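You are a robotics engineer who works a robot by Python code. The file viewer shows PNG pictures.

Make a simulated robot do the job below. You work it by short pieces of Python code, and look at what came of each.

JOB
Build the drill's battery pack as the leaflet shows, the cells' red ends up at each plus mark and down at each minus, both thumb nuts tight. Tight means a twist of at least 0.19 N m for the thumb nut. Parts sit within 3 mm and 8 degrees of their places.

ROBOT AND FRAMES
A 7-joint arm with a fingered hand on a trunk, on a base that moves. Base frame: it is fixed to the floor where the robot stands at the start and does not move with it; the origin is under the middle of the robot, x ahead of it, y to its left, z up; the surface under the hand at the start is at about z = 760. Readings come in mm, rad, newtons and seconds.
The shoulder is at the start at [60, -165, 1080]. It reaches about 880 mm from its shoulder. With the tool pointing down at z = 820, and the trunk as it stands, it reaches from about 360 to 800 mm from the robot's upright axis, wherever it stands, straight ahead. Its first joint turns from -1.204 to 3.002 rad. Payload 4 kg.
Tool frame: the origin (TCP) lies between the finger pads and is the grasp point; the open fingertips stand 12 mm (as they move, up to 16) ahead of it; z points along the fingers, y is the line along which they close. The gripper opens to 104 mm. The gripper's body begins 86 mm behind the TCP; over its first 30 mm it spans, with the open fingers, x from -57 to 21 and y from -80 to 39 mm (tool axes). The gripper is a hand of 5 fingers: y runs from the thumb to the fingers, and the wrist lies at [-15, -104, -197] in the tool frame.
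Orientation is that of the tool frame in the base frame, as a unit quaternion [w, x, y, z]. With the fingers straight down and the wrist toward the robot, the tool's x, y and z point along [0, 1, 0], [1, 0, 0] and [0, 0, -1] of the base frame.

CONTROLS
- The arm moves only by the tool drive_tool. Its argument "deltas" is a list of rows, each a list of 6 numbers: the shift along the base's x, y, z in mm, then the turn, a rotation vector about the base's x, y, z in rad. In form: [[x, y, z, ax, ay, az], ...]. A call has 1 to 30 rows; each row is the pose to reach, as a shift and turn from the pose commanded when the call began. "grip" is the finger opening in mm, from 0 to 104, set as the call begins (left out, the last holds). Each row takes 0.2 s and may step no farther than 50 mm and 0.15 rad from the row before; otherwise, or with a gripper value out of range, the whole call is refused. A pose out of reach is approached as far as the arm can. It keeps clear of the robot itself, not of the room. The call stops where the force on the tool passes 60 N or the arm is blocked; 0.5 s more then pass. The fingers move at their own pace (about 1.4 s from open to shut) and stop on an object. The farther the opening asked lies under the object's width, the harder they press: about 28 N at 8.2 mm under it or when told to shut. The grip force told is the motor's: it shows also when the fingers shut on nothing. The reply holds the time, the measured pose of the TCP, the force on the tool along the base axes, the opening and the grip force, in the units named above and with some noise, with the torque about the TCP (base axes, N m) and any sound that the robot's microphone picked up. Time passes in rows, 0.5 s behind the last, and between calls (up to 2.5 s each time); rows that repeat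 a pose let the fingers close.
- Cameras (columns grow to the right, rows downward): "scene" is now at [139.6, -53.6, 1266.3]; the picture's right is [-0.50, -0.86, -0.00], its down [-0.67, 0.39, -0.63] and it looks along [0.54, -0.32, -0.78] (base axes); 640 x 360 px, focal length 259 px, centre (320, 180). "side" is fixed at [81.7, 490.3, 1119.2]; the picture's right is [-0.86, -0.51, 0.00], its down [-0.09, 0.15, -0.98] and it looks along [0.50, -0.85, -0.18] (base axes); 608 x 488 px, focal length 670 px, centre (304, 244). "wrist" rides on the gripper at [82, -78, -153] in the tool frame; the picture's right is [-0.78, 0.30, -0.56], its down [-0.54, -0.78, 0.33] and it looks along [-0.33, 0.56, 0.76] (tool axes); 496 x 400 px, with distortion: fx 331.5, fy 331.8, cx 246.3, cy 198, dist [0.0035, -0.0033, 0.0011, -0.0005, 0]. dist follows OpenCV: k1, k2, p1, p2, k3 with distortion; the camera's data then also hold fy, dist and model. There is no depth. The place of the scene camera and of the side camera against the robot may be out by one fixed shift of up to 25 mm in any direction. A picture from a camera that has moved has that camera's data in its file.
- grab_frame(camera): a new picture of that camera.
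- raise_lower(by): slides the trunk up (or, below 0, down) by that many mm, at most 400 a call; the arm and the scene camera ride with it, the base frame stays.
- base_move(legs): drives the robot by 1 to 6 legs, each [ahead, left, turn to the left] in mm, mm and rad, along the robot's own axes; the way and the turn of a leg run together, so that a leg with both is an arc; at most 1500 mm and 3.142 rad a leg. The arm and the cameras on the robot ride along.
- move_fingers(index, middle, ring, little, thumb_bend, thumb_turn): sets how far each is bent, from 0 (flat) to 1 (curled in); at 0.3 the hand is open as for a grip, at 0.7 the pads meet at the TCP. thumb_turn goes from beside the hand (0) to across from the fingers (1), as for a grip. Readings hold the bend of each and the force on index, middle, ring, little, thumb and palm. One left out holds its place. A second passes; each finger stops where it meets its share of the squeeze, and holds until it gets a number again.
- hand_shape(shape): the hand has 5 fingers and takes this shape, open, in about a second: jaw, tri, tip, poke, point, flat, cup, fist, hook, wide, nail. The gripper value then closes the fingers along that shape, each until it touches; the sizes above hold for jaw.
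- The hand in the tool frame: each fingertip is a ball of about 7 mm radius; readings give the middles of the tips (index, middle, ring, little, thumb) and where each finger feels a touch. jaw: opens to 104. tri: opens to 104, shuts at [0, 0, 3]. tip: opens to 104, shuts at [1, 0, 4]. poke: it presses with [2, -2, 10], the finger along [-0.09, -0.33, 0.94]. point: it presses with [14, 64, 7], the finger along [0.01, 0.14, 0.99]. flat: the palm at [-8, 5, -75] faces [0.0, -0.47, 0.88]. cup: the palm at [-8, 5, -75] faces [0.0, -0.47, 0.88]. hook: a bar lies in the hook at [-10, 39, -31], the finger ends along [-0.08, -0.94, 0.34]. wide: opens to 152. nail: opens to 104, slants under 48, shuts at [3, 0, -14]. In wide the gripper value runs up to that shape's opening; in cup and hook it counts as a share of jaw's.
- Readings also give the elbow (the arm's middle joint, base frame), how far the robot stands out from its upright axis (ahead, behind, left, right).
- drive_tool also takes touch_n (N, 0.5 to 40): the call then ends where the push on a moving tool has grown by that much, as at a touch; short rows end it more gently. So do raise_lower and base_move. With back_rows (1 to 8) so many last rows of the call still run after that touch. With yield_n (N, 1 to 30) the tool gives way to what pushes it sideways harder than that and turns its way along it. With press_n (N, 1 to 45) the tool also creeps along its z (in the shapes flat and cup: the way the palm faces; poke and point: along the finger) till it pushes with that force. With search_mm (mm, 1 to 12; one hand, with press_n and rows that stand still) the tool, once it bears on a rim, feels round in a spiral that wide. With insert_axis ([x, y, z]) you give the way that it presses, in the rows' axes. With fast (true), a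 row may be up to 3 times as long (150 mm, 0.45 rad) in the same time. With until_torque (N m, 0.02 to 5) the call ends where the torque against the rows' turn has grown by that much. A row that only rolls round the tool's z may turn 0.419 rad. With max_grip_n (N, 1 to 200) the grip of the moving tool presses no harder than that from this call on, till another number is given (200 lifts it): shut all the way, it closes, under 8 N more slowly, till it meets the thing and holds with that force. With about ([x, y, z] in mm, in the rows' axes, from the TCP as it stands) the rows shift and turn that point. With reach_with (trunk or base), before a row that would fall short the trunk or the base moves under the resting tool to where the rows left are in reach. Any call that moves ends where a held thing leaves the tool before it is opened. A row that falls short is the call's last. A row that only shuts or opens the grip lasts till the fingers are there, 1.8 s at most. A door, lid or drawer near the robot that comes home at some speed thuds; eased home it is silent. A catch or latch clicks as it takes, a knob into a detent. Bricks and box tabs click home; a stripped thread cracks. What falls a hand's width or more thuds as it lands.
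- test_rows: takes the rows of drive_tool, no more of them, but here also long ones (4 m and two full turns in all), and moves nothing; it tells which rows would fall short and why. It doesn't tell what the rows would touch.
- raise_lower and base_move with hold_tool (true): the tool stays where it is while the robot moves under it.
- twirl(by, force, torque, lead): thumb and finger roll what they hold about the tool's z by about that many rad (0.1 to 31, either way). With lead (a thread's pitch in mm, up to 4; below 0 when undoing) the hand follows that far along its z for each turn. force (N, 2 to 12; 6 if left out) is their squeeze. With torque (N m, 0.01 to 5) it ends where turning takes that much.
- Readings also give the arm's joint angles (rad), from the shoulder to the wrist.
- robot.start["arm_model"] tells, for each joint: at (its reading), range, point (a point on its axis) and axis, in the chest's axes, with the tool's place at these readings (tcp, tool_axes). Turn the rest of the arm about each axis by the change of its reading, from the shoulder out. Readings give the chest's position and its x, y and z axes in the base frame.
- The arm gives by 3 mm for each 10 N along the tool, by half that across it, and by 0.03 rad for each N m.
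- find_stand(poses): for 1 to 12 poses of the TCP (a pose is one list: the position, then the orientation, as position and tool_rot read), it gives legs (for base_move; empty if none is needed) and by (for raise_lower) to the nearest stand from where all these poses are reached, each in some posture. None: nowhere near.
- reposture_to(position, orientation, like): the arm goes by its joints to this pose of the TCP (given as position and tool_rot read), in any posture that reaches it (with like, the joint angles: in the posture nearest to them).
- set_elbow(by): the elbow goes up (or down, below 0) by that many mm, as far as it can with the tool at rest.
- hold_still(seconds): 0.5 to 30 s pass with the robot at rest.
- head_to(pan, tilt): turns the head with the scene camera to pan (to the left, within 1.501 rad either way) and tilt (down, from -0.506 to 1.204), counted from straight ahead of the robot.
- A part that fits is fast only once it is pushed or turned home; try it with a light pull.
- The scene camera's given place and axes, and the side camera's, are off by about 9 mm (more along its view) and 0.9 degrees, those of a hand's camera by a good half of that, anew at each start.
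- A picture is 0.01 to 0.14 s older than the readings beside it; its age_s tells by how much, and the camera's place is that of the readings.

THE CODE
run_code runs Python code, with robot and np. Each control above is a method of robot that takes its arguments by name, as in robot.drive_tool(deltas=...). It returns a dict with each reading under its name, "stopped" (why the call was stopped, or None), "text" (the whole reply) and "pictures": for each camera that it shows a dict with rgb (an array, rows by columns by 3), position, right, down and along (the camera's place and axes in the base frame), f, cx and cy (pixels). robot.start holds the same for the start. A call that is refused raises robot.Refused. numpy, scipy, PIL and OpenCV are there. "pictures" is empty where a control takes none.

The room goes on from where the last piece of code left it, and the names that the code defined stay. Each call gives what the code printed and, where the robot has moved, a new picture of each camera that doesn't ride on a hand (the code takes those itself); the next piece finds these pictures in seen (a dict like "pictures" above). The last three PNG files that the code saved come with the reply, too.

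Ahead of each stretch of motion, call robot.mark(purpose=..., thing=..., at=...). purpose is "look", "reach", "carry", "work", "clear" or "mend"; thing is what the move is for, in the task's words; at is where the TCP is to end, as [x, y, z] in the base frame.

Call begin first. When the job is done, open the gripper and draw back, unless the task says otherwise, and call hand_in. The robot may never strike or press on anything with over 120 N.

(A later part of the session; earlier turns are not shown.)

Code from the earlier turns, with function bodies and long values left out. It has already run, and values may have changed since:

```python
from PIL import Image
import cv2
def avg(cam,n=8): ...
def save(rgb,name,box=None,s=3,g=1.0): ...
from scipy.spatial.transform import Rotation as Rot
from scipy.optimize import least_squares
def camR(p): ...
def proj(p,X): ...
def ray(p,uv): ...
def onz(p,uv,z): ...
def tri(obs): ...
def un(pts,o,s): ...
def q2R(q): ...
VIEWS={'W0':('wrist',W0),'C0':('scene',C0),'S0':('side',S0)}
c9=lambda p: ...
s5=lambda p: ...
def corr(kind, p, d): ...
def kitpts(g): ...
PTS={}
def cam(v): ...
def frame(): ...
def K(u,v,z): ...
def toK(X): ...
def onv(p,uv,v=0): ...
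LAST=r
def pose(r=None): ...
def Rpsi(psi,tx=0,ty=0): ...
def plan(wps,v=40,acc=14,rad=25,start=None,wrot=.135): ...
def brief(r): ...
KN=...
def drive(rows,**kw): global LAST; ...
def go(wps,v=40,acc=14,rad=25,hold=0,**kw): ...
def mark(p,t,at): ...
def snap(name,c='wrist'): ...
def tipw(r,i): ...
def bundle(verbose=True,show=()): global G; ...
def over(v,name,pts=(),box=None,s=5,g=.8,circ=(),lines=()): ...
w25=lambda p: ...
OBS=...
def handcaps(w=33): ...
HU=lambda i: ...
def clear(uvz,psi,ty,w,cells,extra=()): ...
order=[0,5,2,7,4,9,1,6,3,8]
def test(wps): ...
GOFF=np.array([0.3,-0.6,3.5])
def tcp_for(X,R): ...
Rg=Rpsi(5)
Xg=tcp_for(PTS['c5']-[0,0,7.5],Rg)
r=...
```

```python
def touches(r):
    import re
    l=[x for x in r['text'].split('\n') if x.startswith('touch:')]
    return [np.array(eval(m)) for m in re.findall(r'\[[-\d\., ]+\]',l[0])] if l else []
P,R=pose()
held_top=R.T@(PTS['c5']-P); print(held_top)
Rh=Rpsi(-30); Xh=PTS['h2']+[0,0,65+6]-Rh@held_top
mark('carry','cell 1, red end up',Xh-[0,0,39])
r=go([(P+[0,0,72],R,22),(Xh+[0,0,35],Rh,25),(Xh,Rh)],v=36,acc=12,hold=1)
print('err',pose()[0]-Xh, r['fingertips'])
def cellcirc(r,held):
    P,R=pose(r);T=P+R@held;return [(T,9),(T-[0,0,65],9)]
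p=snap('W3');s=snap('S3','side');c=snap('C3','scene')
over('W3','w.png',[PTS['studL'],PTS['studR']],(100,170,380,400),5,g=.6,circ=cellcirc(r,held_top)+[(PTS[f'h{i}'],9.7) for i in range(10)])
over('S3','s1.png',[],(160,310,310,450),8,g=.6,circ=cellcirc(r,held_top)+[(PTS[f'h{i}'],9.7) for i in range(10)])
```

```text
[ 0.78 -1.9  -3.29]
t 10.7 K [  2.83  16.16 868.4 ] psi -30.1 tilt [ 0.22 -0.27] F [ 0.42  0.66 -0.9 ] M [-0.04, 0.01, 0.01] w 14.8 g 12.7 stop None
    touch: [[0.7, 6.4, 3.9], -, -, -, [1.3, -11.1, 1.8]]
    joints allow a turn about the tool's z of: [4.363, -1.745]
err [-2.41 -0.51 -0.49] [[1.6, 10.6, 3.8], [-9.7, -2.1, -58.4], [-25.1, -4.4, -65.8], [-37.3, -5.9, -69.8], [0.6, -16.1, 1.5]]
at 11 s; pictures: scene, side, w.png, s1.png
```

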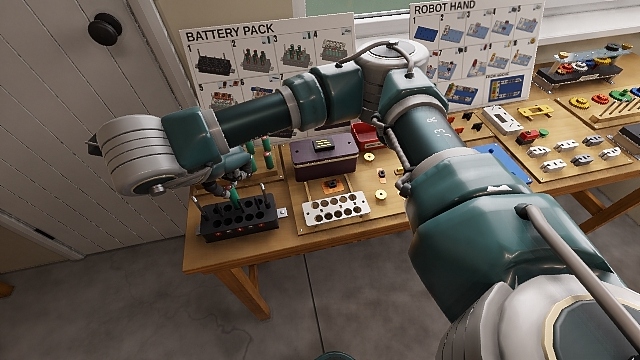

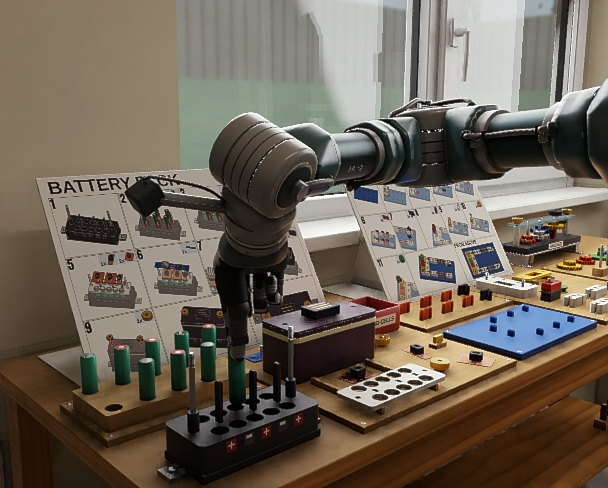

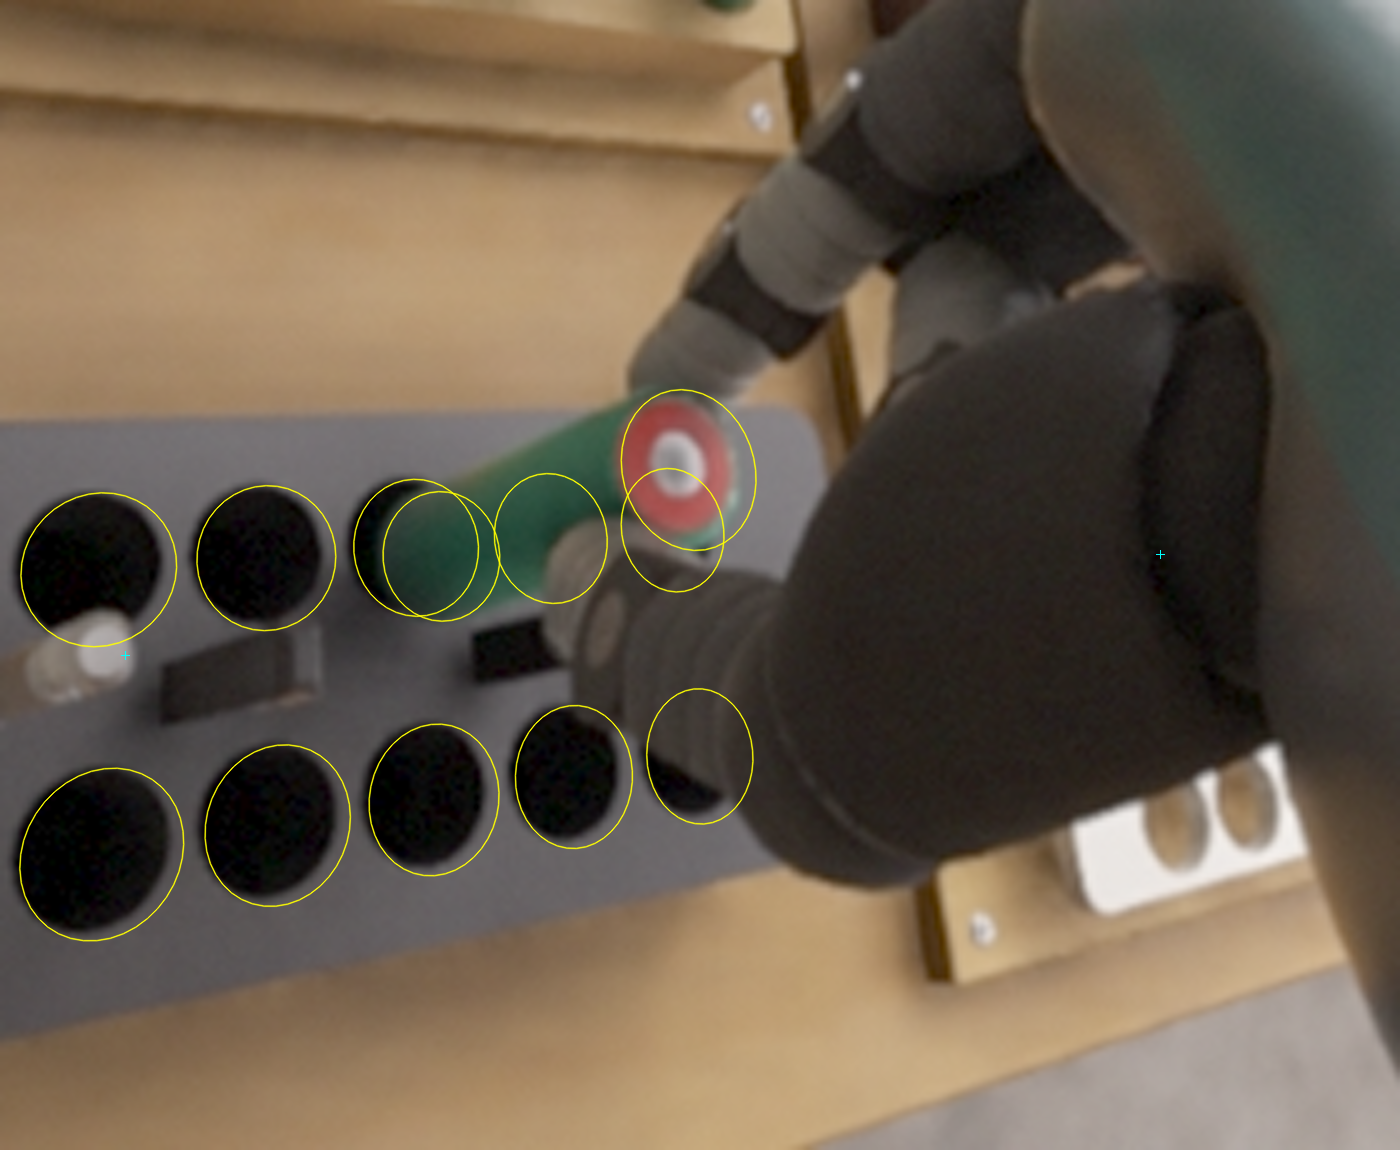

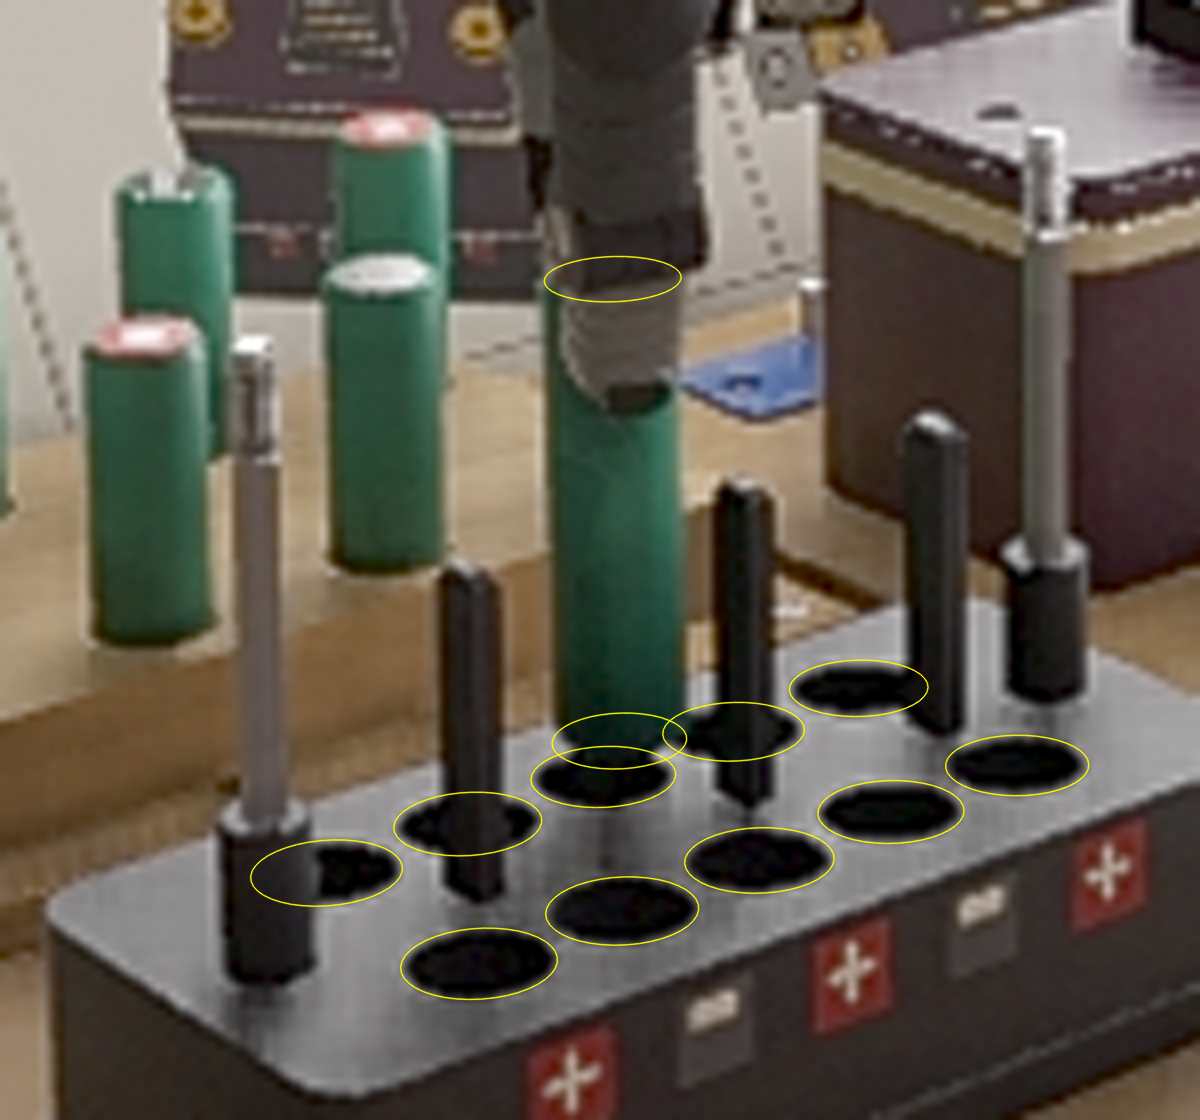

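```python
from scipy.ndimage import map_coordinates, gaussian_filter1d
def samp(p,X,ch=None):
    uv=proj(p,X.reshape(-1,3)); a=np.asarray(p['rgb'],float)
    a=a.mean(2) if ch is None else a@np.array(ch,float)
    return map_coordinates(a,[uv[:,1],uv[:,0]],order=1,cval=np.nan).reshape(X.shape[:-1])
def fitcirc(p,X0,r0,sign=1,ch=None,span=2.5,angs=None,fixr=False,minstep=8,it=2):
    c=np.array(X0,float).copy(); r=r0
    an=np.linspace(0,2*np.pi,72,endpoint=False) if angs is None else angs
    D=np.c_[np.cos(an),np.sin(an),0*an]
    for k in range(it):
        t=np.arange(-span,span+.01,.1); I=samp(p,c+D[:,None]*(r+t)[None,:,None],ch)
        g=sign*gaussian_filter1d(np.nan_to_num(I,nan=0),3,axis=1,order=1)*10; j=g.argmax(1); m=g.max(1)
        ok=(j>1)&(j<len(t)-2)&(m>max(minstep,.35*np.median(m)))&~np.isnan(I).any(1)
        if ok.sum()<8: return None
        E=(c+D*(r+t[j])[:,None])[ok,:2]
        f=lambda x:np.linalg.norm(E-x[:2],axis=1)-(r0 if fixr else x[2])
        s=least_squares(f,[c[0],c[1],r],loss='cauchy',f_scale=.15); c[:2]=s.x[:2]; r=r0 if fixr else s.x[2]; span=max(1.2,span*.6)
    return c,r,float((abs(f(s.x))<.3).sum()/len(an))
def ortho(v,name,z,ur,vr,s=6,g=.7,marks=(),grid=10):
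    p=cam(v); uu,vv=np.meshgrid(np.arange(ur[0],ur[1],1/s),np.arange(vr[1],vr[0],-1/s)); o,U,V=frame()
    uv=proj(p,(o+uu[...,None]*U+vv[...,None]*V+[0,0,z]).reshape(-1,3)).astype(np.float32)
    a=cv2.remap((255*(np.asarray(p['rgb'],np.float32)/255)**g).astype(np.float32),uv[:,0].reshape(uu.shape),uv[:,1].reshape(uu.shape),cv2.INTER_CUBIC)
    a=np.clip(a,0,255).astype(np.uint8).copy(); T=lambda u,v:(int(round((u-ur[0])*s)),int(round((vr[1]-v)*s)))
    if grid:
        for u in np.arange(np.ceil(ur[0]/grid)*grid,ur[1],grid):
            cv2.putText(a,'%d'%u,(T(u,0)[0]-10,12),0,.4,(0,255,255),1)
            for w_ in np.arange(np.ceil(vr[0]/grid)*grid,vr[1],grid): cv2.circle(a,T(u,w_),1,(0,255,255),-1)
        for w_ in np.arange(np.ceil(vr[0]/grid)*grid,vr[1],grid): cv2.putText(a,'%d'%w_,(0,T(0,w_)[1]+4),0,.4,(0,255,255),1)
    for m in marks: cv2.drawMarker(a,T(*m[:2]),(255,0,255),cv2.MARKER_CROSS,13,1)
    if name: Image.fromarray(a).save(name)
    return a
def holeobs(v,ids,add=True,q=.75):
    p=cam(v)
    for i in ids:
        f=fitcirc(p,PTS[f'h{i}'],9.4)
        if f is None: continue
        print(v,i,toK(f[0])[:2]-toK(PTS[f'h{i}'])[:2],round(f[1],2),round(f[2],2))
        if add and f[2]>q and abs(f[1]-9.3)<.6: OBS.append((v,f'h{i}',proj(p,f[0])[0],.3))
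holeobs('W3',[0,1,5,6,7,8])
OBS[:]=[o for o in OBS if not(o[0]=='W0' and o[1][0]=='h')]
holeobs('W0',range(10),q=.6)
OBS+=[('W3','studL',un((105,646),(100,170),5),.6),('W3','rFR',un((762,116),(100,170),5),.5),('W3','pFL',un((982,931),(100,170),5),.5),
('W2','rFL',un((63,627),(140,170),5),.5),('W2','rBL',un((402,53),(140,170),5),.5),('W2','c7',un((988,821),(140,170),5),.7),('W2','c5',un((477,466),(140,170),5),1.)]
bundle()
holeobs('W3',[0,1,5,6,7,8],add=False)
ortho('W3','w.png',807,(-30,30),(-10,45),s=14,g=.6,marks=[(0,17)])
```

```text
W3 0 [-1.37  0.6 ] 9.22 0.83
W3 1 [-1.46  0.61] 9.21 0.97
W3 5 [-1.27  0.69] 9.3 1.0
W3 6 [-1.41  0.74] 9.26 1.0
W3 7 [-1.54  0.79] 9.23 1.0
W3 8 [-1.61  0.8 ] 9.18 0.88
W0 0 [0.5  0.02] 9.08 0.93
W0 1 [0.39 0.12] 9.07 0.92
W0 2 [0.38 0.11] 9.07 0.97
W0 3 [ 0.36 -0.01] 9.07 0.97
W0 4 [0.26 0.03] 9.03 0.94
W0 5 [0.44 0.15] 9.12 0.6
W0 6 [0.47 0.11] 9.14 0.9
W0 7 [0.38 0.07] 9.1 0.93
W0 8 [0.33 0.1 ] 9.11 0.96
W0 9 [0.26 0.15] 9.15 0.99
rms 0.4550358581840582
{'wrist': array([ 7.15,  1.38, -2.47,  0.41,  0.03,  0.32]), 'scene': array([17.07, 13.11,  9.06, -0.76,  0.04,  0.74]), 'side': array([ 7.54, 11.32,  6.1 , -0.29,  0.47, -0.13])}
[ 465.91  -60.03  800.72   -0.31   22.03   34.05   63.74   80.81  614.51 -103.32  835.02   -0.31   41.93   59.72] [-17.64 -17.49]
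W3 0 [-0.45  0.09] 9.24 0.83
W3 1 [-0.47  0.08] 9.22 0.97
W3 5 [-0.36  0.09] 9.31 1.0
W3 6 [-0.45  0.12] 9.26 1.0
W3 7 [-0.53  0.17] 9.23 1.0
W3 8 [-0.57  0.17] 9.17 0.88
at 11 s; pictures: w.png
```

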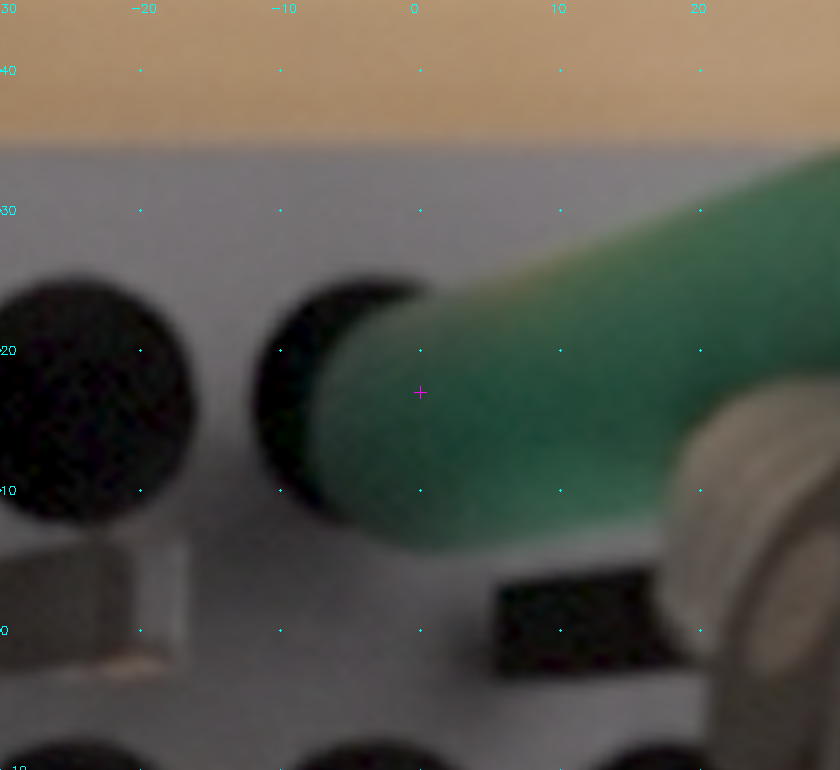

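```python
def cellbottom(v,Xb):
    p=cam(v); d=p['position']-Xb; a0=np.arctan2(d[1],d[0])
    return fitcirc(p,Xb,9,sign=-1,ch=(-1,1.6,-.6),angs=a0+np.linspace(-1.6,1.6,40),fixr=True,minstep=3,span=3,it=3)
def viewoff(v,ids):
    p=cam(v);E=[]
    for i in ids:
        f=fitcirc(p,PTS[f'h{i}'],9.3)
        if f is not None and f[2]>.7 and abs(f[1]-9.25)<.35: E.append(f[0]-PTS[f'h{i}'])
    return (np.median(E,0) if E else np.zeros(3)),len(E)
P,R=pose(); Xb=P+R@held_top-[0,0,65]
f=cellbottom('W3',Xb); off,n=viewoff('W3',range(10))
print(toK(Xb),toK(f[0]),f[2],off,n)
d=PTS['h2']+off-f[0]; print(d)
zs=[2,3.5,5,6.5,8,10,14,19,24,29,33,35,36.5,38,39.5,41,42.5]
rows=[[d[0],d[1],-z,0,0,0] for z in zs]
r=drive(rows,touch_n=3)
print(r['fingertips'])
p=snap('W4');s=snap('S4','side')
over('W4','w.png',[PTS['studL'],PTS['studR']],(100,170,380,400),4,g=.6,circ=cellcirc(r,held_top)[:1])
over('S4','s1.png',[],(160,310,310,450),6,g=.6,circ=cellcirc(r,held_top)[:1])
```

```text
[  1.46  14.32 806.69] [  0.64  14.66 806.69] 0.5 [0.24 0.41 0.  ] 6
[ 2.68  0.3  -5.97]
t 14.4 K [  0.5   20.09 831.9 ] psi -30.2 tilt [ 0.38 -0.29] F [-0.86 -0.59  0.  ] M [0.01, 0.02, 0.0] w 14.8 g 11.9 stop stopped in row 16: the force on the tool changed by as much as was asked; the commanded pose now lies on the row's line, as far along as the tool got
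    touch: [[-0.1, 7.3, 4.5], -, -, -, [1.2, -10.6, 2.3]]
    joints allow a turn about the tool's z of: [4.189, -1.745]
    stopped in row 16: the force on the tool changed by as much as was asked; the commanded pose now lies on the row's line, as far along as the tool got
[[1.6, 10.6, 3.8], [-9.7, -2.1, -58.4], [-25.1, -4.4, -65.8], [-37.3, -5.9, -69.8], [0.6, -16.1, 1.5]]
at 14 s; pictures: scene, side, w.png, s1.png
```

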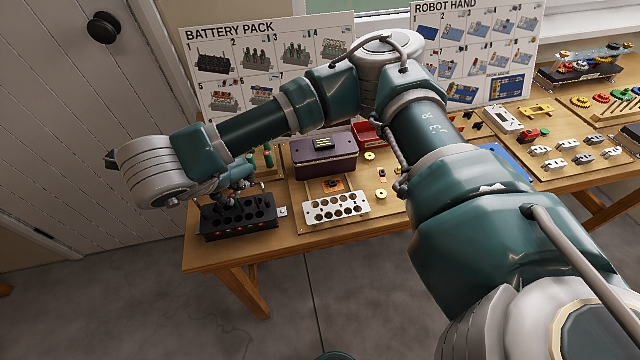

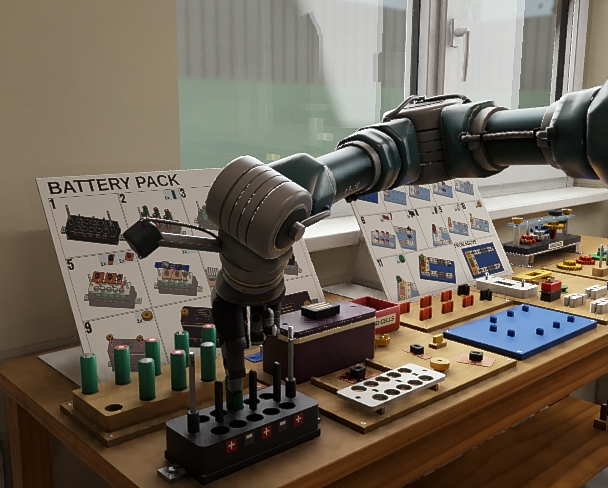

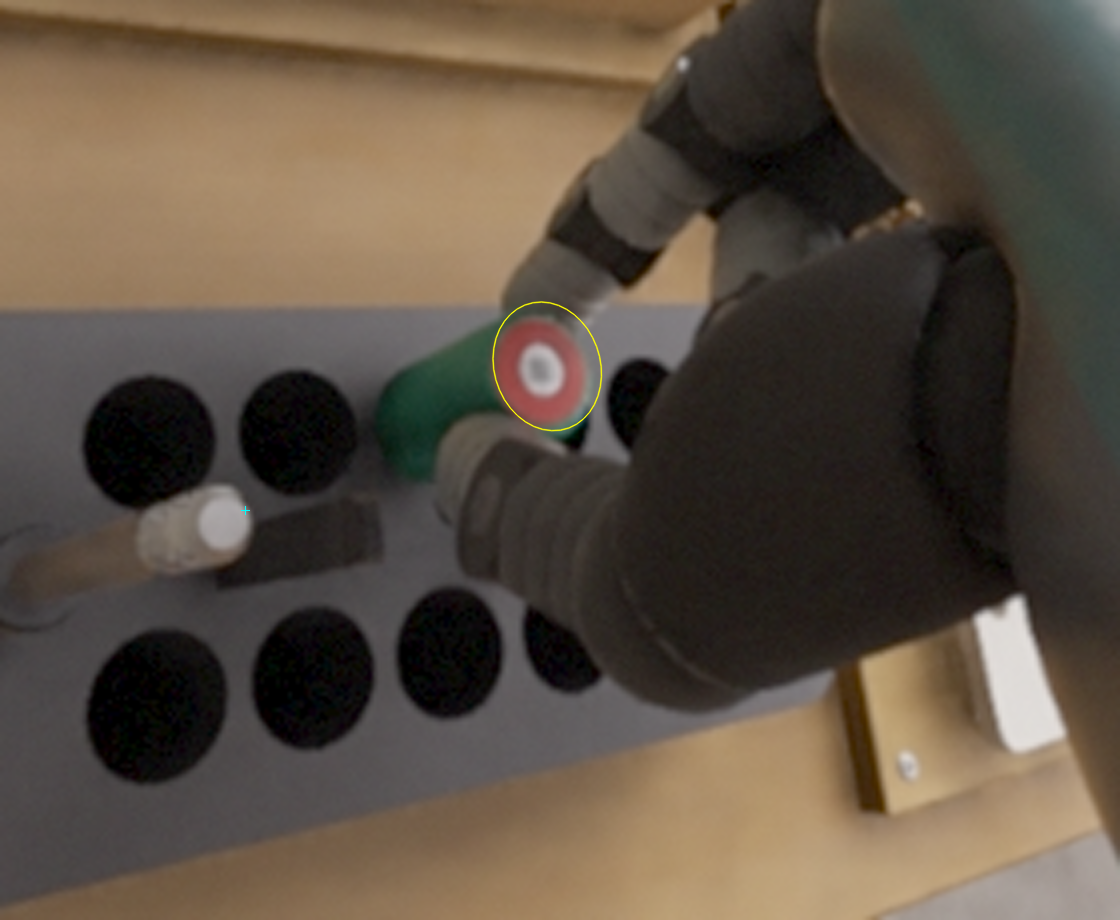

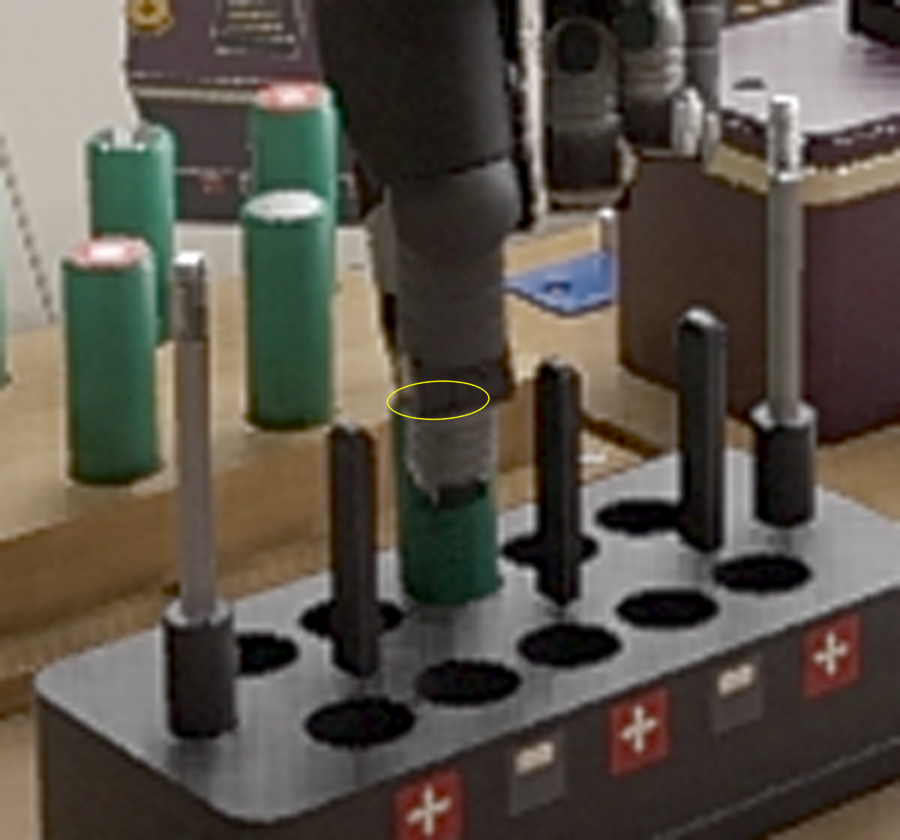

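```python
CMD=[pose()[0].copy(),pose()[1].copy()]; CMD[0]+=K(0.3,-0.3,0)-K(0,0,0)
def drive(rows,**kw):
    global LAST
    rows=np.array(rows,float); P,R=CMD
    LAST=robot.drive_tool(deltas=rows.tolist(),**kw); brief(LAST)
    Pm,Rm=pose()
    if LAST['stopped'] or any(k in kw for k in('press_n','yield_n','search_mm')):
        import re
        m=re.search(r'row (\d+)',LAST['stopped'] or '')
        if m and 'on the row' in LAST['stopped'] and 'press_n' not in kw and 'about' not in kw:
            i=int(m.group(1))-1; pts=np.vstack([np.zeros(6),rows[:i+1]]); best=None
            for a,b in zip(pts[:-1],pts[1:]):
                d=b[:3]-a[:3]; t=np.clip((Pm-P-a[:3])@d/max(d@d,1e-9),0,1); q=a+(b-a)*t; e=np.linalg.norm(P+q[:3]-Pm)
                if best is None or e<best[0]: best=(e,q)
            q=best[1]; CMD[:]=[P+q[:3],Rot.from_rotvec(q[3:]).as_matrix()@R]
        else: CMD[:]=[Pm,Rm]
    else: CMD[:]=[P+rows[-1,:3],Rot.from_rotvec(rows[-1,3:]).as_matrix()@R]
    e=Pm-CMD[0];o,U,V=frame();print('    meas-cmd (u,v,z)',np.array([e@U,e@V,e[2]]),'rot',np.degrees(Rot.from_matrix(Rm@CMD[1].T).as_rotvec()))
    return LAST
def sync(k=1.):
    Pm,Rm=pose(); CMD[0]=CMD[0]+k*(Pm-CMD[0]); CMD[1]=Rot.from_rotvec(k*Rot.from_matrix(Rm@CMD[1].T).as_rotvec()).as_matrix()@CMD[1]
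def go(wps,v=40,acc=14,rad=25,hold=0,**kw):
    rows=list(plan(wps,v,acc,rad,start=tuple(CMD))); rows+=[rows[-1]]*hold
    return drive(rows,**kw)
def brief(r):
    P,R=pose(r); o,U,V=frame(); F=np.array(r['wrist_force'])
    psi=np.degrees(np.arctan2(-R[:,1]@U,R[:,1]@V))
    print('t',r['time'],'K',toK(P),'psi %.1f'%psi,'tilt',np.degrees([R[:,2]@U,R[:,2]@V]),'F',np.array([F@U,F@V,F[2]]),'w',r['width'],'g',r['grip_force'],'ff',r['finger forces'])
    for l in r['text'].split('\n'):
        if l.split(':')[0] not in KN and not l.startswith('joints allow'): print('   ',l[:200])
def clear(uvz,psi,ty,w,cells,extra=()):
    S=handcaps(w); o,U,V=frame(); B=np.array([U,V,[0,0,1]]); M=B@Rpsi(psi,0,ty); Q=(S[:,:3]-GOFF)@M.T+uvz
    obs=[(-64,0,3,882),(64,0,3,882),(-64,0,5.5,821),(64,0,5.5,821)]+[(u,v,2.6,845) for u in(-33,11,44) for v in(-2,2)]+[(*HU(c),9,835) for c in cells]+list(extra)
    best=99
    for u,v,r,z in obs:
        h=np.hypot(Q[:,0]-u,Q[:,1]-v)-r; dz=Q[:,2]-z
        best=min(best,(np.where(dz>0,np.hypot(np.maximum(h,0),dz),h)-S[:,3]).min())
    return best
INB=[2]; INR=[0,1,2,3,4,6,7,8,9]
def holeclear(h,psi,ty,dz,inb): return min(clear(np.r_[HU(h),827.5+dz+e],psi,ty,w,inb) for w,e in[(17,0),(23,0),(23,8),(23,20),(23,35)])
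def rackclear(c,psi,ty,inr,w=30): return clear(toK(PTS[f'c{c}'])-[0,0,7.5],psi,ty,w,[],[(*toK(PTS[f'c{j}'])[:2],9,835) for j in inr if j!=c])
SEQ=[(1,0,-15,0),(7,5,-90,0),(2,7,-90,0),(9,9,-90,10),(4,4,-80,-30),(8,8,-25,-15),(6,6,-30,0),(0,1,15,0),(3,3,15,0)]
inb=list(INB);inr=list(INR)
for c,h,psi,ty in SEQ:
    print(c,h,psi,ty,[round(holeclear(h,psi,ty,dz,inb),1) for dz in(0,4,8,12,16)],'rack',[(p,round(rackclear(c,p,ty,inr),1)) for p in(psi,-60,-45,-30)])
    inb.append(h);inr.remove(c)
mark('clear','cell 1',pose()[0]+[0,0,60])
r=drive([[0]*6],grip=24)
Rg=Rpsi(-15);Xg=tcp_for(PTS['c1']-[0,0,7.5],Rg)
mark('reach','cell 2, red end up',Xg)
r=go([(CMD[0]+[0,0,60],CMD[1],25),(Xg+[0,0,55],Rg,30),(Xg+[0,0,24],Rg)],v=40,acc=14)
p=snap('W5');s=snap('S5','side')
over('W5','w.png',[],(100,170,380,400),4,g=.6,circ=[(PTS[f'c{i}'],9) for i in INR])
over('S5','s1.png',[],(160,310,310,450),6,g=.6,circ=[(K(0,17,835),9)])
```

```text
1 0 -15 0 [np.float64(4.0), np.float64(4.0), np.float64(4.0), np.float64(4.0), np.float64(4.0)] rack [(-15, np.float64(14.0)), (-60, np.float64(5.9)), (-45, np.float64(12.9)), (-30, np.float64(19.2))]
7 5 -90 0 [np.float64(5.7), np.float64(6.1), np.float64(6.1), np.float64(6.1), np.float64(6.1)] rack [(-90, np.float64(-2.6)), (-60, np.float64(5.9)), (-45, np.float64(12.9)), (-30, np.float64(19.5))]
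2 7 -90 0 [np.float64(1.9), np.float64(3.9), np.float64(6.0), np.float64(6.1), np.float64(6.1)] rack [(-90, np.float64(-1.6)), (-60, np.float64(7.5)), (-45, np.float64(14.3)), (-30, np.float64(20.4))]
9 9 -90 10 [np.float64(1.9), np.float64(3.9), np.float64(6.0), np.float64(7.0), np.float64(7.0)] rack [(-90, np.float64(-2.5)), (-60, np.float64(7.5)), (-45, np.float64(14.0)), (-30, np.float64(19.9))]
4 4 -80 -30 [np.float64(0.4), np.float64(2.8), np.float64(5.3), np.float64(6.5), np.float64(7.0)] rack [(-80, np.float64(-3.4)), (-60, np.float64(-0.2)), (-45, np.float64(5.7)), (-30, np.float64(13.0))]
8 8 -25 -15 [np.float64(1.4), np.float64(3.0), np.float64(4.6), np.float64(4.6), np.float64(4.6)] rack [(-25, np.float64(14.7)), (-60, np.float64(28.2)), (-45, np.float64(21.2)), (-30, np.float64(16.0))]
6 6 -30 0 [np.float64(-0.3), np.float64(1.9), np.float64(3.3), np.float64(4.1), np.float64(6.1)] rack [(-30, np.float64(47.8)), (-60, np.float64(56.0)), (-45, np.float64(55.7)), (-30, np.float64(47.8))]
0 1 15 0 [np.float64(-4.3), np.float64(-2.6), np.float64(-0.9), np.float64(0.9), np.float64(3.5)] rack [(15, np.float64(82.8)), (-60, np.float64(79.5)), (-45, np.float64(77.4)), (-30, np.float64(74.6))]
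3 3 15 0 [np.float64(-4.3), np.float64(-2.6), np.float64(-0.9), np.float64(0.9), np.float64(3.5)] rack [(15, 99), (-60, 99), (-45, 99), (-30, 99)]
t 15.9 K [  0.5   20.09 832.1 ] psi -30.2 tilt [ 0.38 -0.29] F [ 0.44 -0.07 -0.2 ] w 21.5 g 0.0 ff [0.0, 0.1, 0.0, 0.0, 0.1, 0.0]
    mean force: [-0.02, 0.05, -0.03]
    meas-cmd (u,v,z) [-0.3  0.3  0.2] rot [0. 0. 0.]
t 18.4 K [-45.43 183.98 856.9 ] psi -15.0 tilt [-0.08 -0.08] F [0.1  0.35 0.3 ] w 22.0 g 0.0 ff [0.0, 0.1, 0.0, 0.1, 0.0, 0.0]
    meas-cmd (u,v,z) [-0.07 -1.01  1.88] rot [0.1  0.06 0.03]
at 18 s; pictures: scene, side, w.png, s1.png
```

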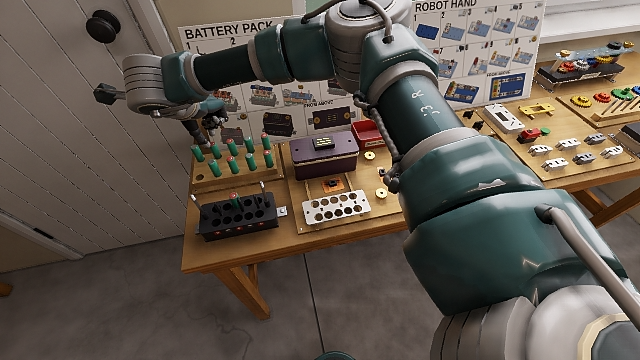

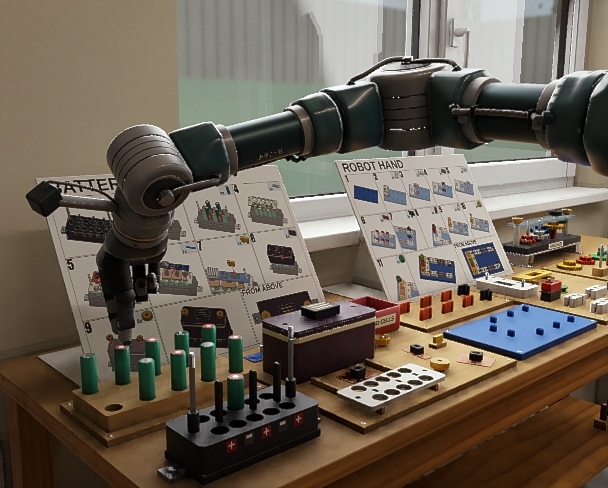

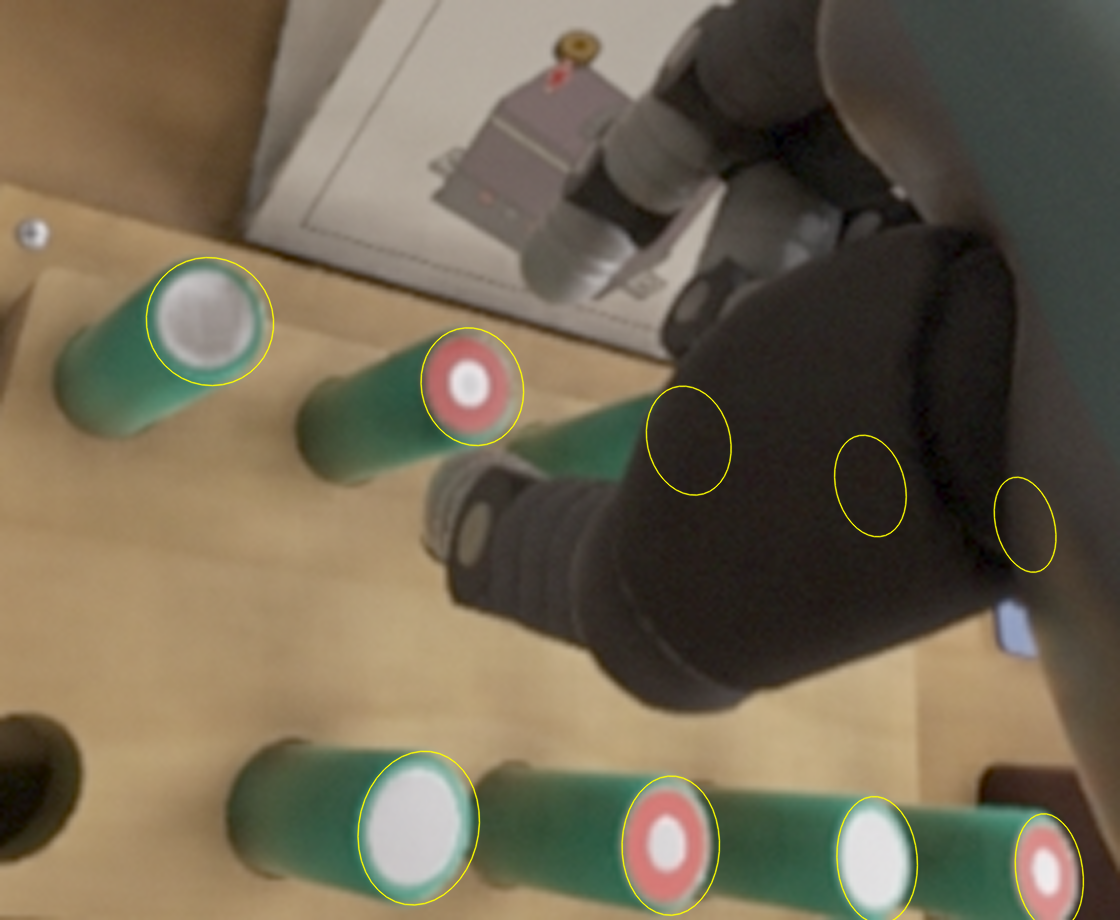

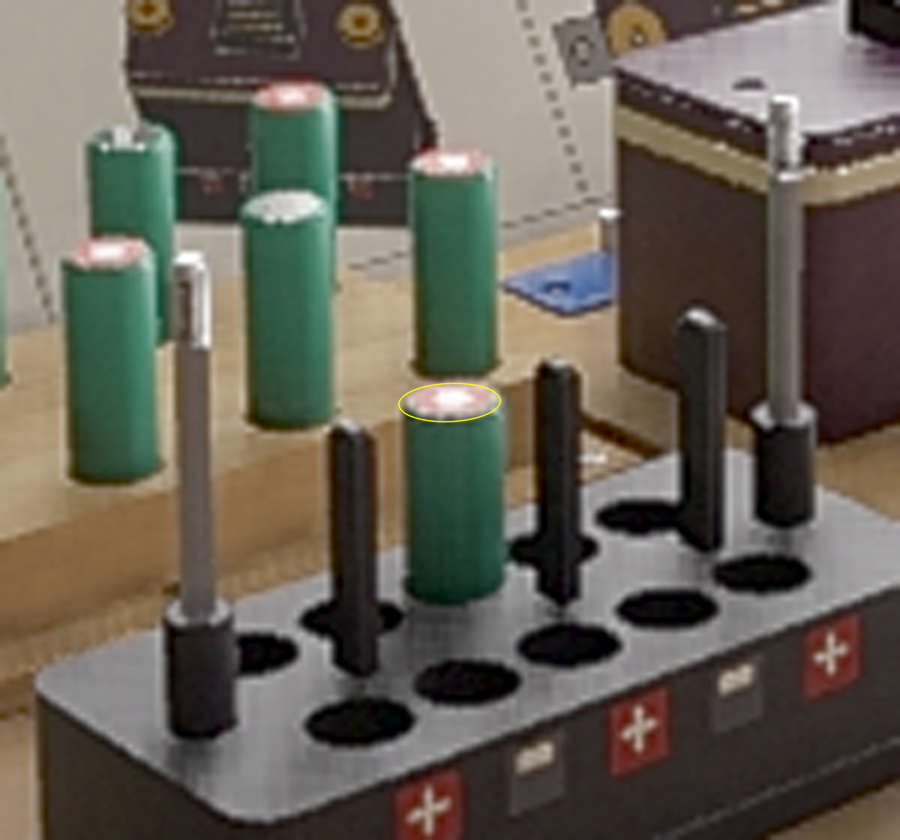

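```python
NV=[5]
def nsnap(c='wrist'):
    NV[0]+=1; n={'wrist':'W','side':'S','scene':'C'}[c]+str(NV[0]); snap(n,c); return n
def pickcell(c,Rg,label):
    global held_top
    Xg=tcp_for(PTS[f'c{c}']-[0,0,7.5],Rg)
    mark('reach',label,Xg)
    r=go([(Xg,Rg)],v=6,acc=4,grip=31,touch_n=8)
    e=pose()[1].T@(pose()[0]-Xg)
    assert r['stopped'] is None and abs(e[0])<1.6 and abs(e[1])<2.5,e
    r=drive([[0]*6],grip=0,max_grip_n=12); sync(.8)
    assert 12<r['width']<18 and r['finger forces'][0]>5 and r['finger forces'][4]>5
    P,R=pose(); held_top=R.T@(PTS[f'c{c}']-P); INR.remove(c); print('held',held_top)
def carrycell(h,Rh,label,via=(),up=78,hz=7):
    P,R=CMD; Xh=PTS[f'h{h}']+[0,0,65+hz]-Rh@held_top
    mark('carry',label,Xh-[0,0,37])
    r=go([(P+[0,0,up+10],R,14)]+list(via)+[(Xh+[0,0,48],Rh,20),(Xh,Rh)],v=38,acc=13,hold=1)
    v=nsnap(); P,R=pose(); Xb=P+R@held_top-[0,0,65]
    f=cellbottom(v,Xb); off,n=viewoff(v,[i for i in range(10) if i not in INB])
    o,U,V=frame()
    print(v,'bottom pred',toK(Xb),'seen',None if f is None else (toK(f[0]),f[2]),'view off',off@U,off@V,n)
    over(v,'w.png',[],(100,170,380,400),4,g=.6,circ=[(Xb+[0,0,65],9),(Xb if f is None else f[0],9)]+[(PTS[f'h{i}']+off,9.3) for i in range(10) if i not in INB])
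    s=nsnap('side'); over(s,'s1.png',[],(160,310,310,450),6,g=.6,circ=[(Xb if f is None else f[0]-off,9)])
    return Xb,f,off
pickcell(1,Rpsi(-15),'cell 2, red end up')
Xb,f,off=carrycell(0,Rpsi(-15),'cell 2, red end up')
```

```text
t 20.1 K [-45.88 183.42 831.  ] psi -15.0 tilt [-0.08 -0.08] F [ 0.1   0.03 -0.6 ] w 27.5 g 0.1 ff [0.0, 0.0, 0.0, 0.0, 0.0, 0.0]
    meas-cmd (u,v,z) [-0.52 -1.57 -0.02] rot [0.1  0.06 0.03]
t 21.7 K [-45.59 183.82 831.  ] psi -15.1 tilt [0. 0.] F [ 0.13  0.57 -0.3 ] w 10.3 g 11.6 ff [11.7, 0.1, 0.1, 0.1, 11.1, 0.1]
    mean force: [0.11, -0.25, 0.08]
    touch: [[0.6, 8.8, 3.9], -, -, -, [-0.7, -9.3, 3.4]]
    meas-cmd (u,v,z) [-0.23 -1.17 -0.02] rot [ 0.    0.   -0.13]
Traceback (most recent call last):
  File "code17", line 26, in <module>
    pickcell(1,Rpsi(-15),'cell 2, red end up')
    ~~~~~~~~^^^^^^^^^^^^^^^^^^^^^^^^^^^^^^^^^^
  File "code17", line 13, in pickcell
    assert 12<r['width']<18 and r['finger forces'][0]>5 and r['finger forces'][4]>5
           ^^^^^^^^^^^^^^^^^^^^^^^^^^^^^^^^^^^^^^^^^^^^^^^^^^^^^^^^^^^^^^^^^^^^^^^^
AssertionError
at 22 s; pictures: scene, side
```

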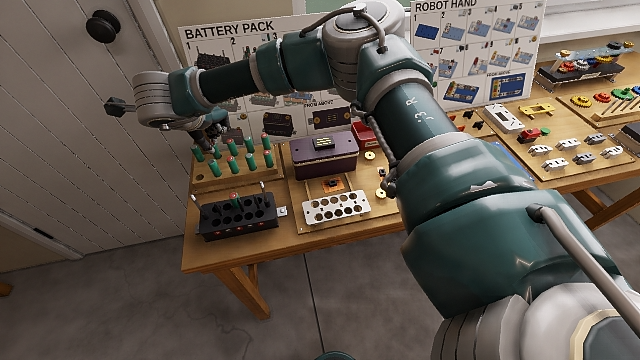

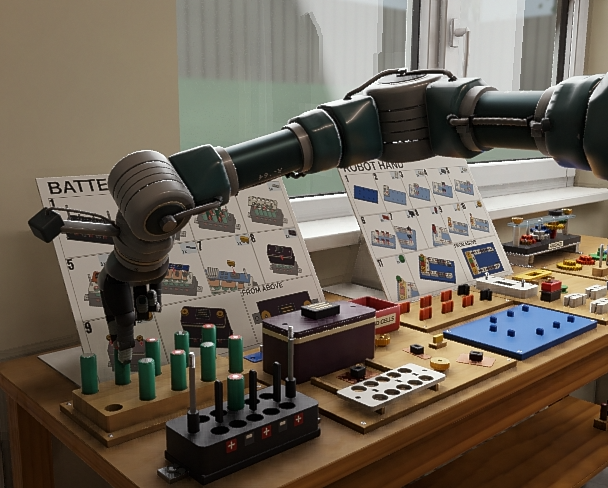

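```python
def pickcell(c,Rg,label):
    global held_top
    Xg=tcp_for(PTS[f'c{c}']-[0,0,7.5],Rg)
    mark('reach',label,Xg)
    r=go([(Xg,Rg)],v=6,acc=4,grip=31,touch_n=8)
    e=pose()[1].T@(pose()[0]-Xg)
    assert r['stopped'] is None and abs(e[0])<1.6 and abs(e[1])<2.5,e
    r=drive([[0]*6],grip=0,max_grip_n=12); sync(.8)
    T=touches(r)
    assert len(T)==2 and 15.5<np.linalg.norm(T[0]-T[1])<20.5 and r['finger forces'][0]>5 and r['finger forces'][4]>5
    P,R=pose(); held_top=R.T@(PTS[f'c{c}']-P); INR.remove(c); print('held',held_top)
P,R=pose(); held_top=R.T@(PTS['c1']-P); INR.remove(1); print('held',held_top)
Xb,f,off=carrycell(0,Rpsi(-15),'cell 2, red end up')
```

```text
held [ 0.38  0.58 -4.02]
t 24.2 K [-41.63  14.98 869.8 ] psi -15.1 tilt [0. 0.] F [-0.47  0.16  0.3 ] w 10.3 g 11.6 ff [11.4, 0.0, 0.0, 0.1, 11.4, 0.0]
    touch: [[1.3, 8.5, 4.3], -, -, -, [0.1, -8.7, 3.0]]
    meas-cmd (u,v,z) [ 2.22 -1.38  1.1 ] rot [ 0.    0.   -0.13]
W6 bottom pred [-41.85  15.64 808.82] seen (array([-44.16,  15.99, 808.82]), 0.175) view off -0.7539570018387964 -0.4448757468098908 4
at 24 s; pictures: scene, side, w.png, s1.png
```

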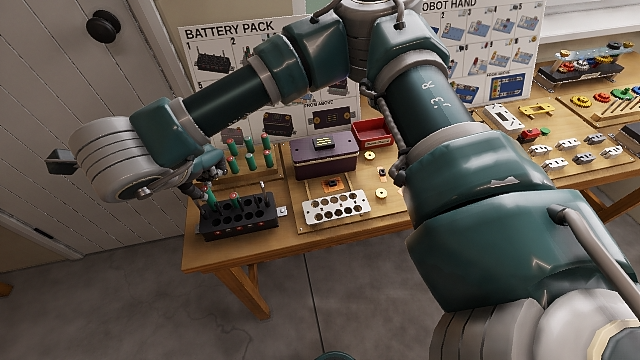

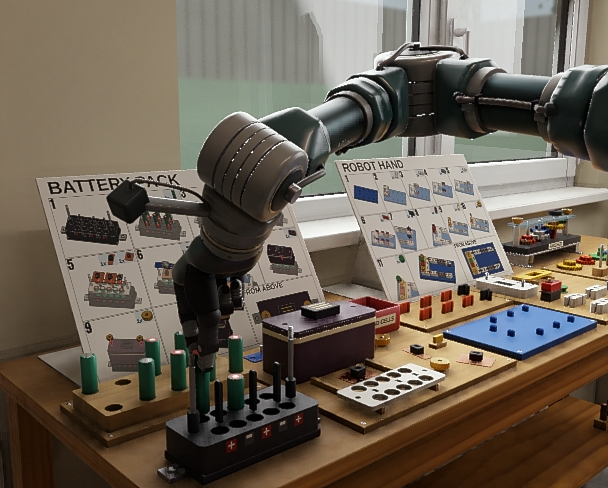

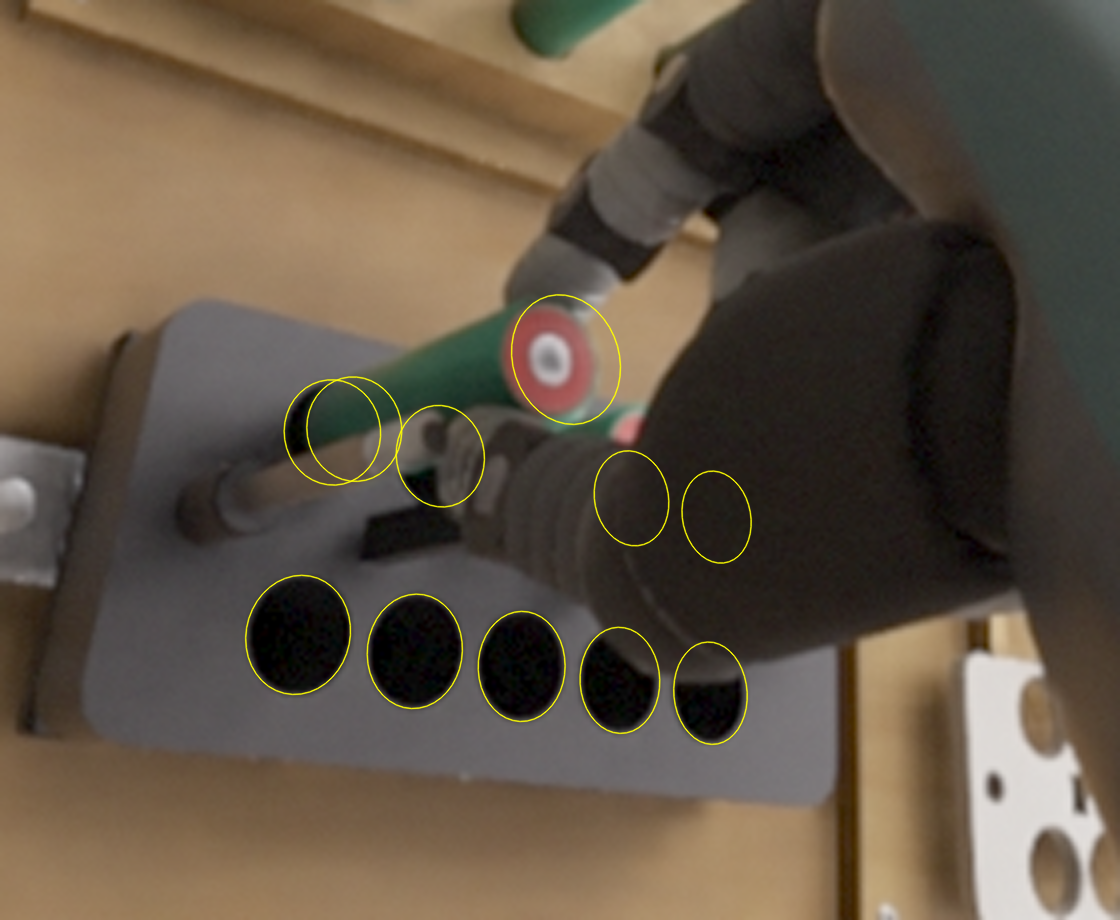

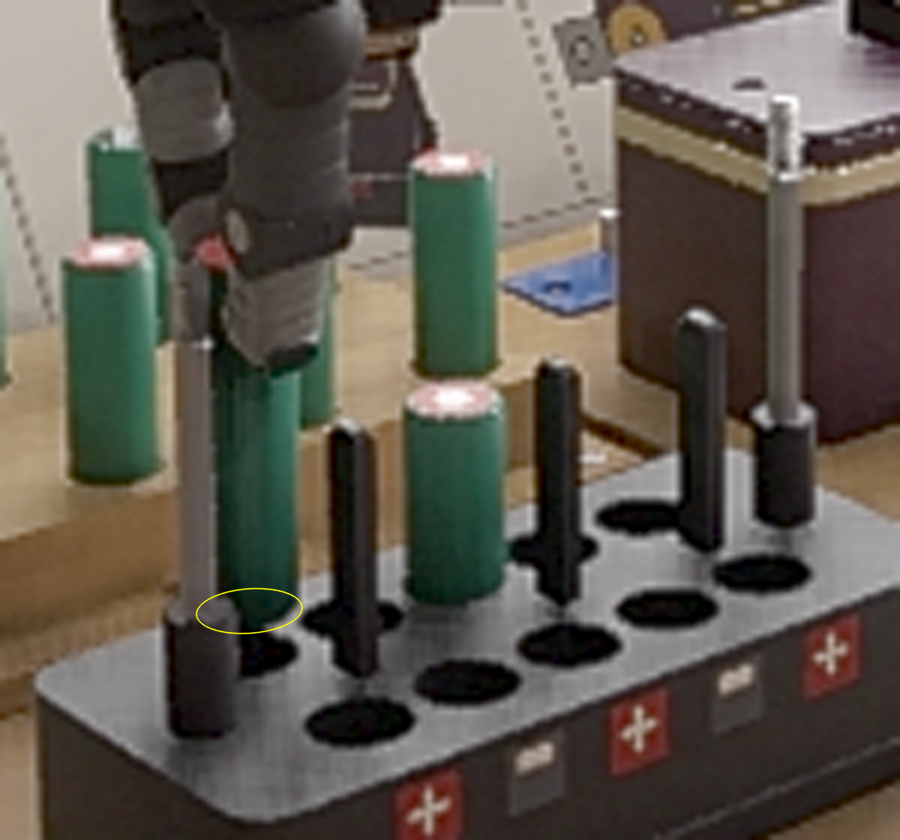

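```python
print(robot.grab_frame(camera='wrist')['pictures']['wrist']['position'],VIEWS['W6'][1]['position'],LAST['robot x, y, heading'],LAST['chest position'],LAST['chest axes'])
o,U,V=frame()
r=drive([list(U*0.6+V*-0.2+[0,0,-z])+[0,0,0] for z in(2,4,5)])
print(LAST['robot x, y, heading'],LAST['chest position'],LAST['chest axes'])
def lookcell(h):
    v=nsnap(); P,R=pose(); Xb=P+R@held_top-[0,0,65]
    f=cellbottom(v,Xb); off,n=viewoff(v,[i for i in range(10) if i not in INB])
    o,U,V=frame()
    print(v,'bottom pred',toK(Xb),'seen',None if f is None else (toK(f[0]),f[2]),'view off',off@U,off@V,n)
    over(v,'w.png',[],(130,220,300,330),7,g=.6,circ=[(Xb+[0,0,65],9),(Xb if f is None else f[0],9)]+[(PTS[f'h{i}']+off,9.3) for i in range(10) if i not in INB])
    s=nsnap('side'); over(s,'s1.png',[],(160,340,310,450),7,g=.6,circ=[(Xb if f is None else f[0]-off,9)])
    return Xb,f,off
Xb,f,off=lookcell(0)
```

```text
[ 473.9   85.2 1021.4] [ 473.9   85.2 1021.4] [-1.9, 1.1, -0.0] [2.5, -2.4, 1099.9] [[1.0, 0.0, -0.0028], [0.0, 1.0, 0.0017], [0.0028, -0.0017, 1.0]]
t 25.2 K [-43.65  17.7  863.1 ] psi -15.1 tilt [ 0.   -0.16] F [-0.31  0.32  0.3 ] w 10.3 g 11.9 ff [11.4, 0.0, 0.0, 0.0, 11.4, 0.1]
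    touch: [[1.0, 8.5, 4.3], -, -, -, [-0.6, -9.9, 2.4]]
    meas-cmd (u,v,z) [-0.4   1.53 -0.6 ] rot [ 0.05  0.16 -0.13]
[-1.9, 1.1, -0.0] [2.5, -2.4, 1099.9] [[1.0, 0.0, -0.0028], [0.0, 1.0, 0.0017], [0.0028, -0.0017, 1.0]]
W8 bottom pred [-43.87  18.37 802.12] seen (array([-42.76,  16.15, 802.12]), 0.325) view off 0.84921448573473 -1.4824386258620073 3
at 25 s; pictures: scene, side, w.png, s1.png
```

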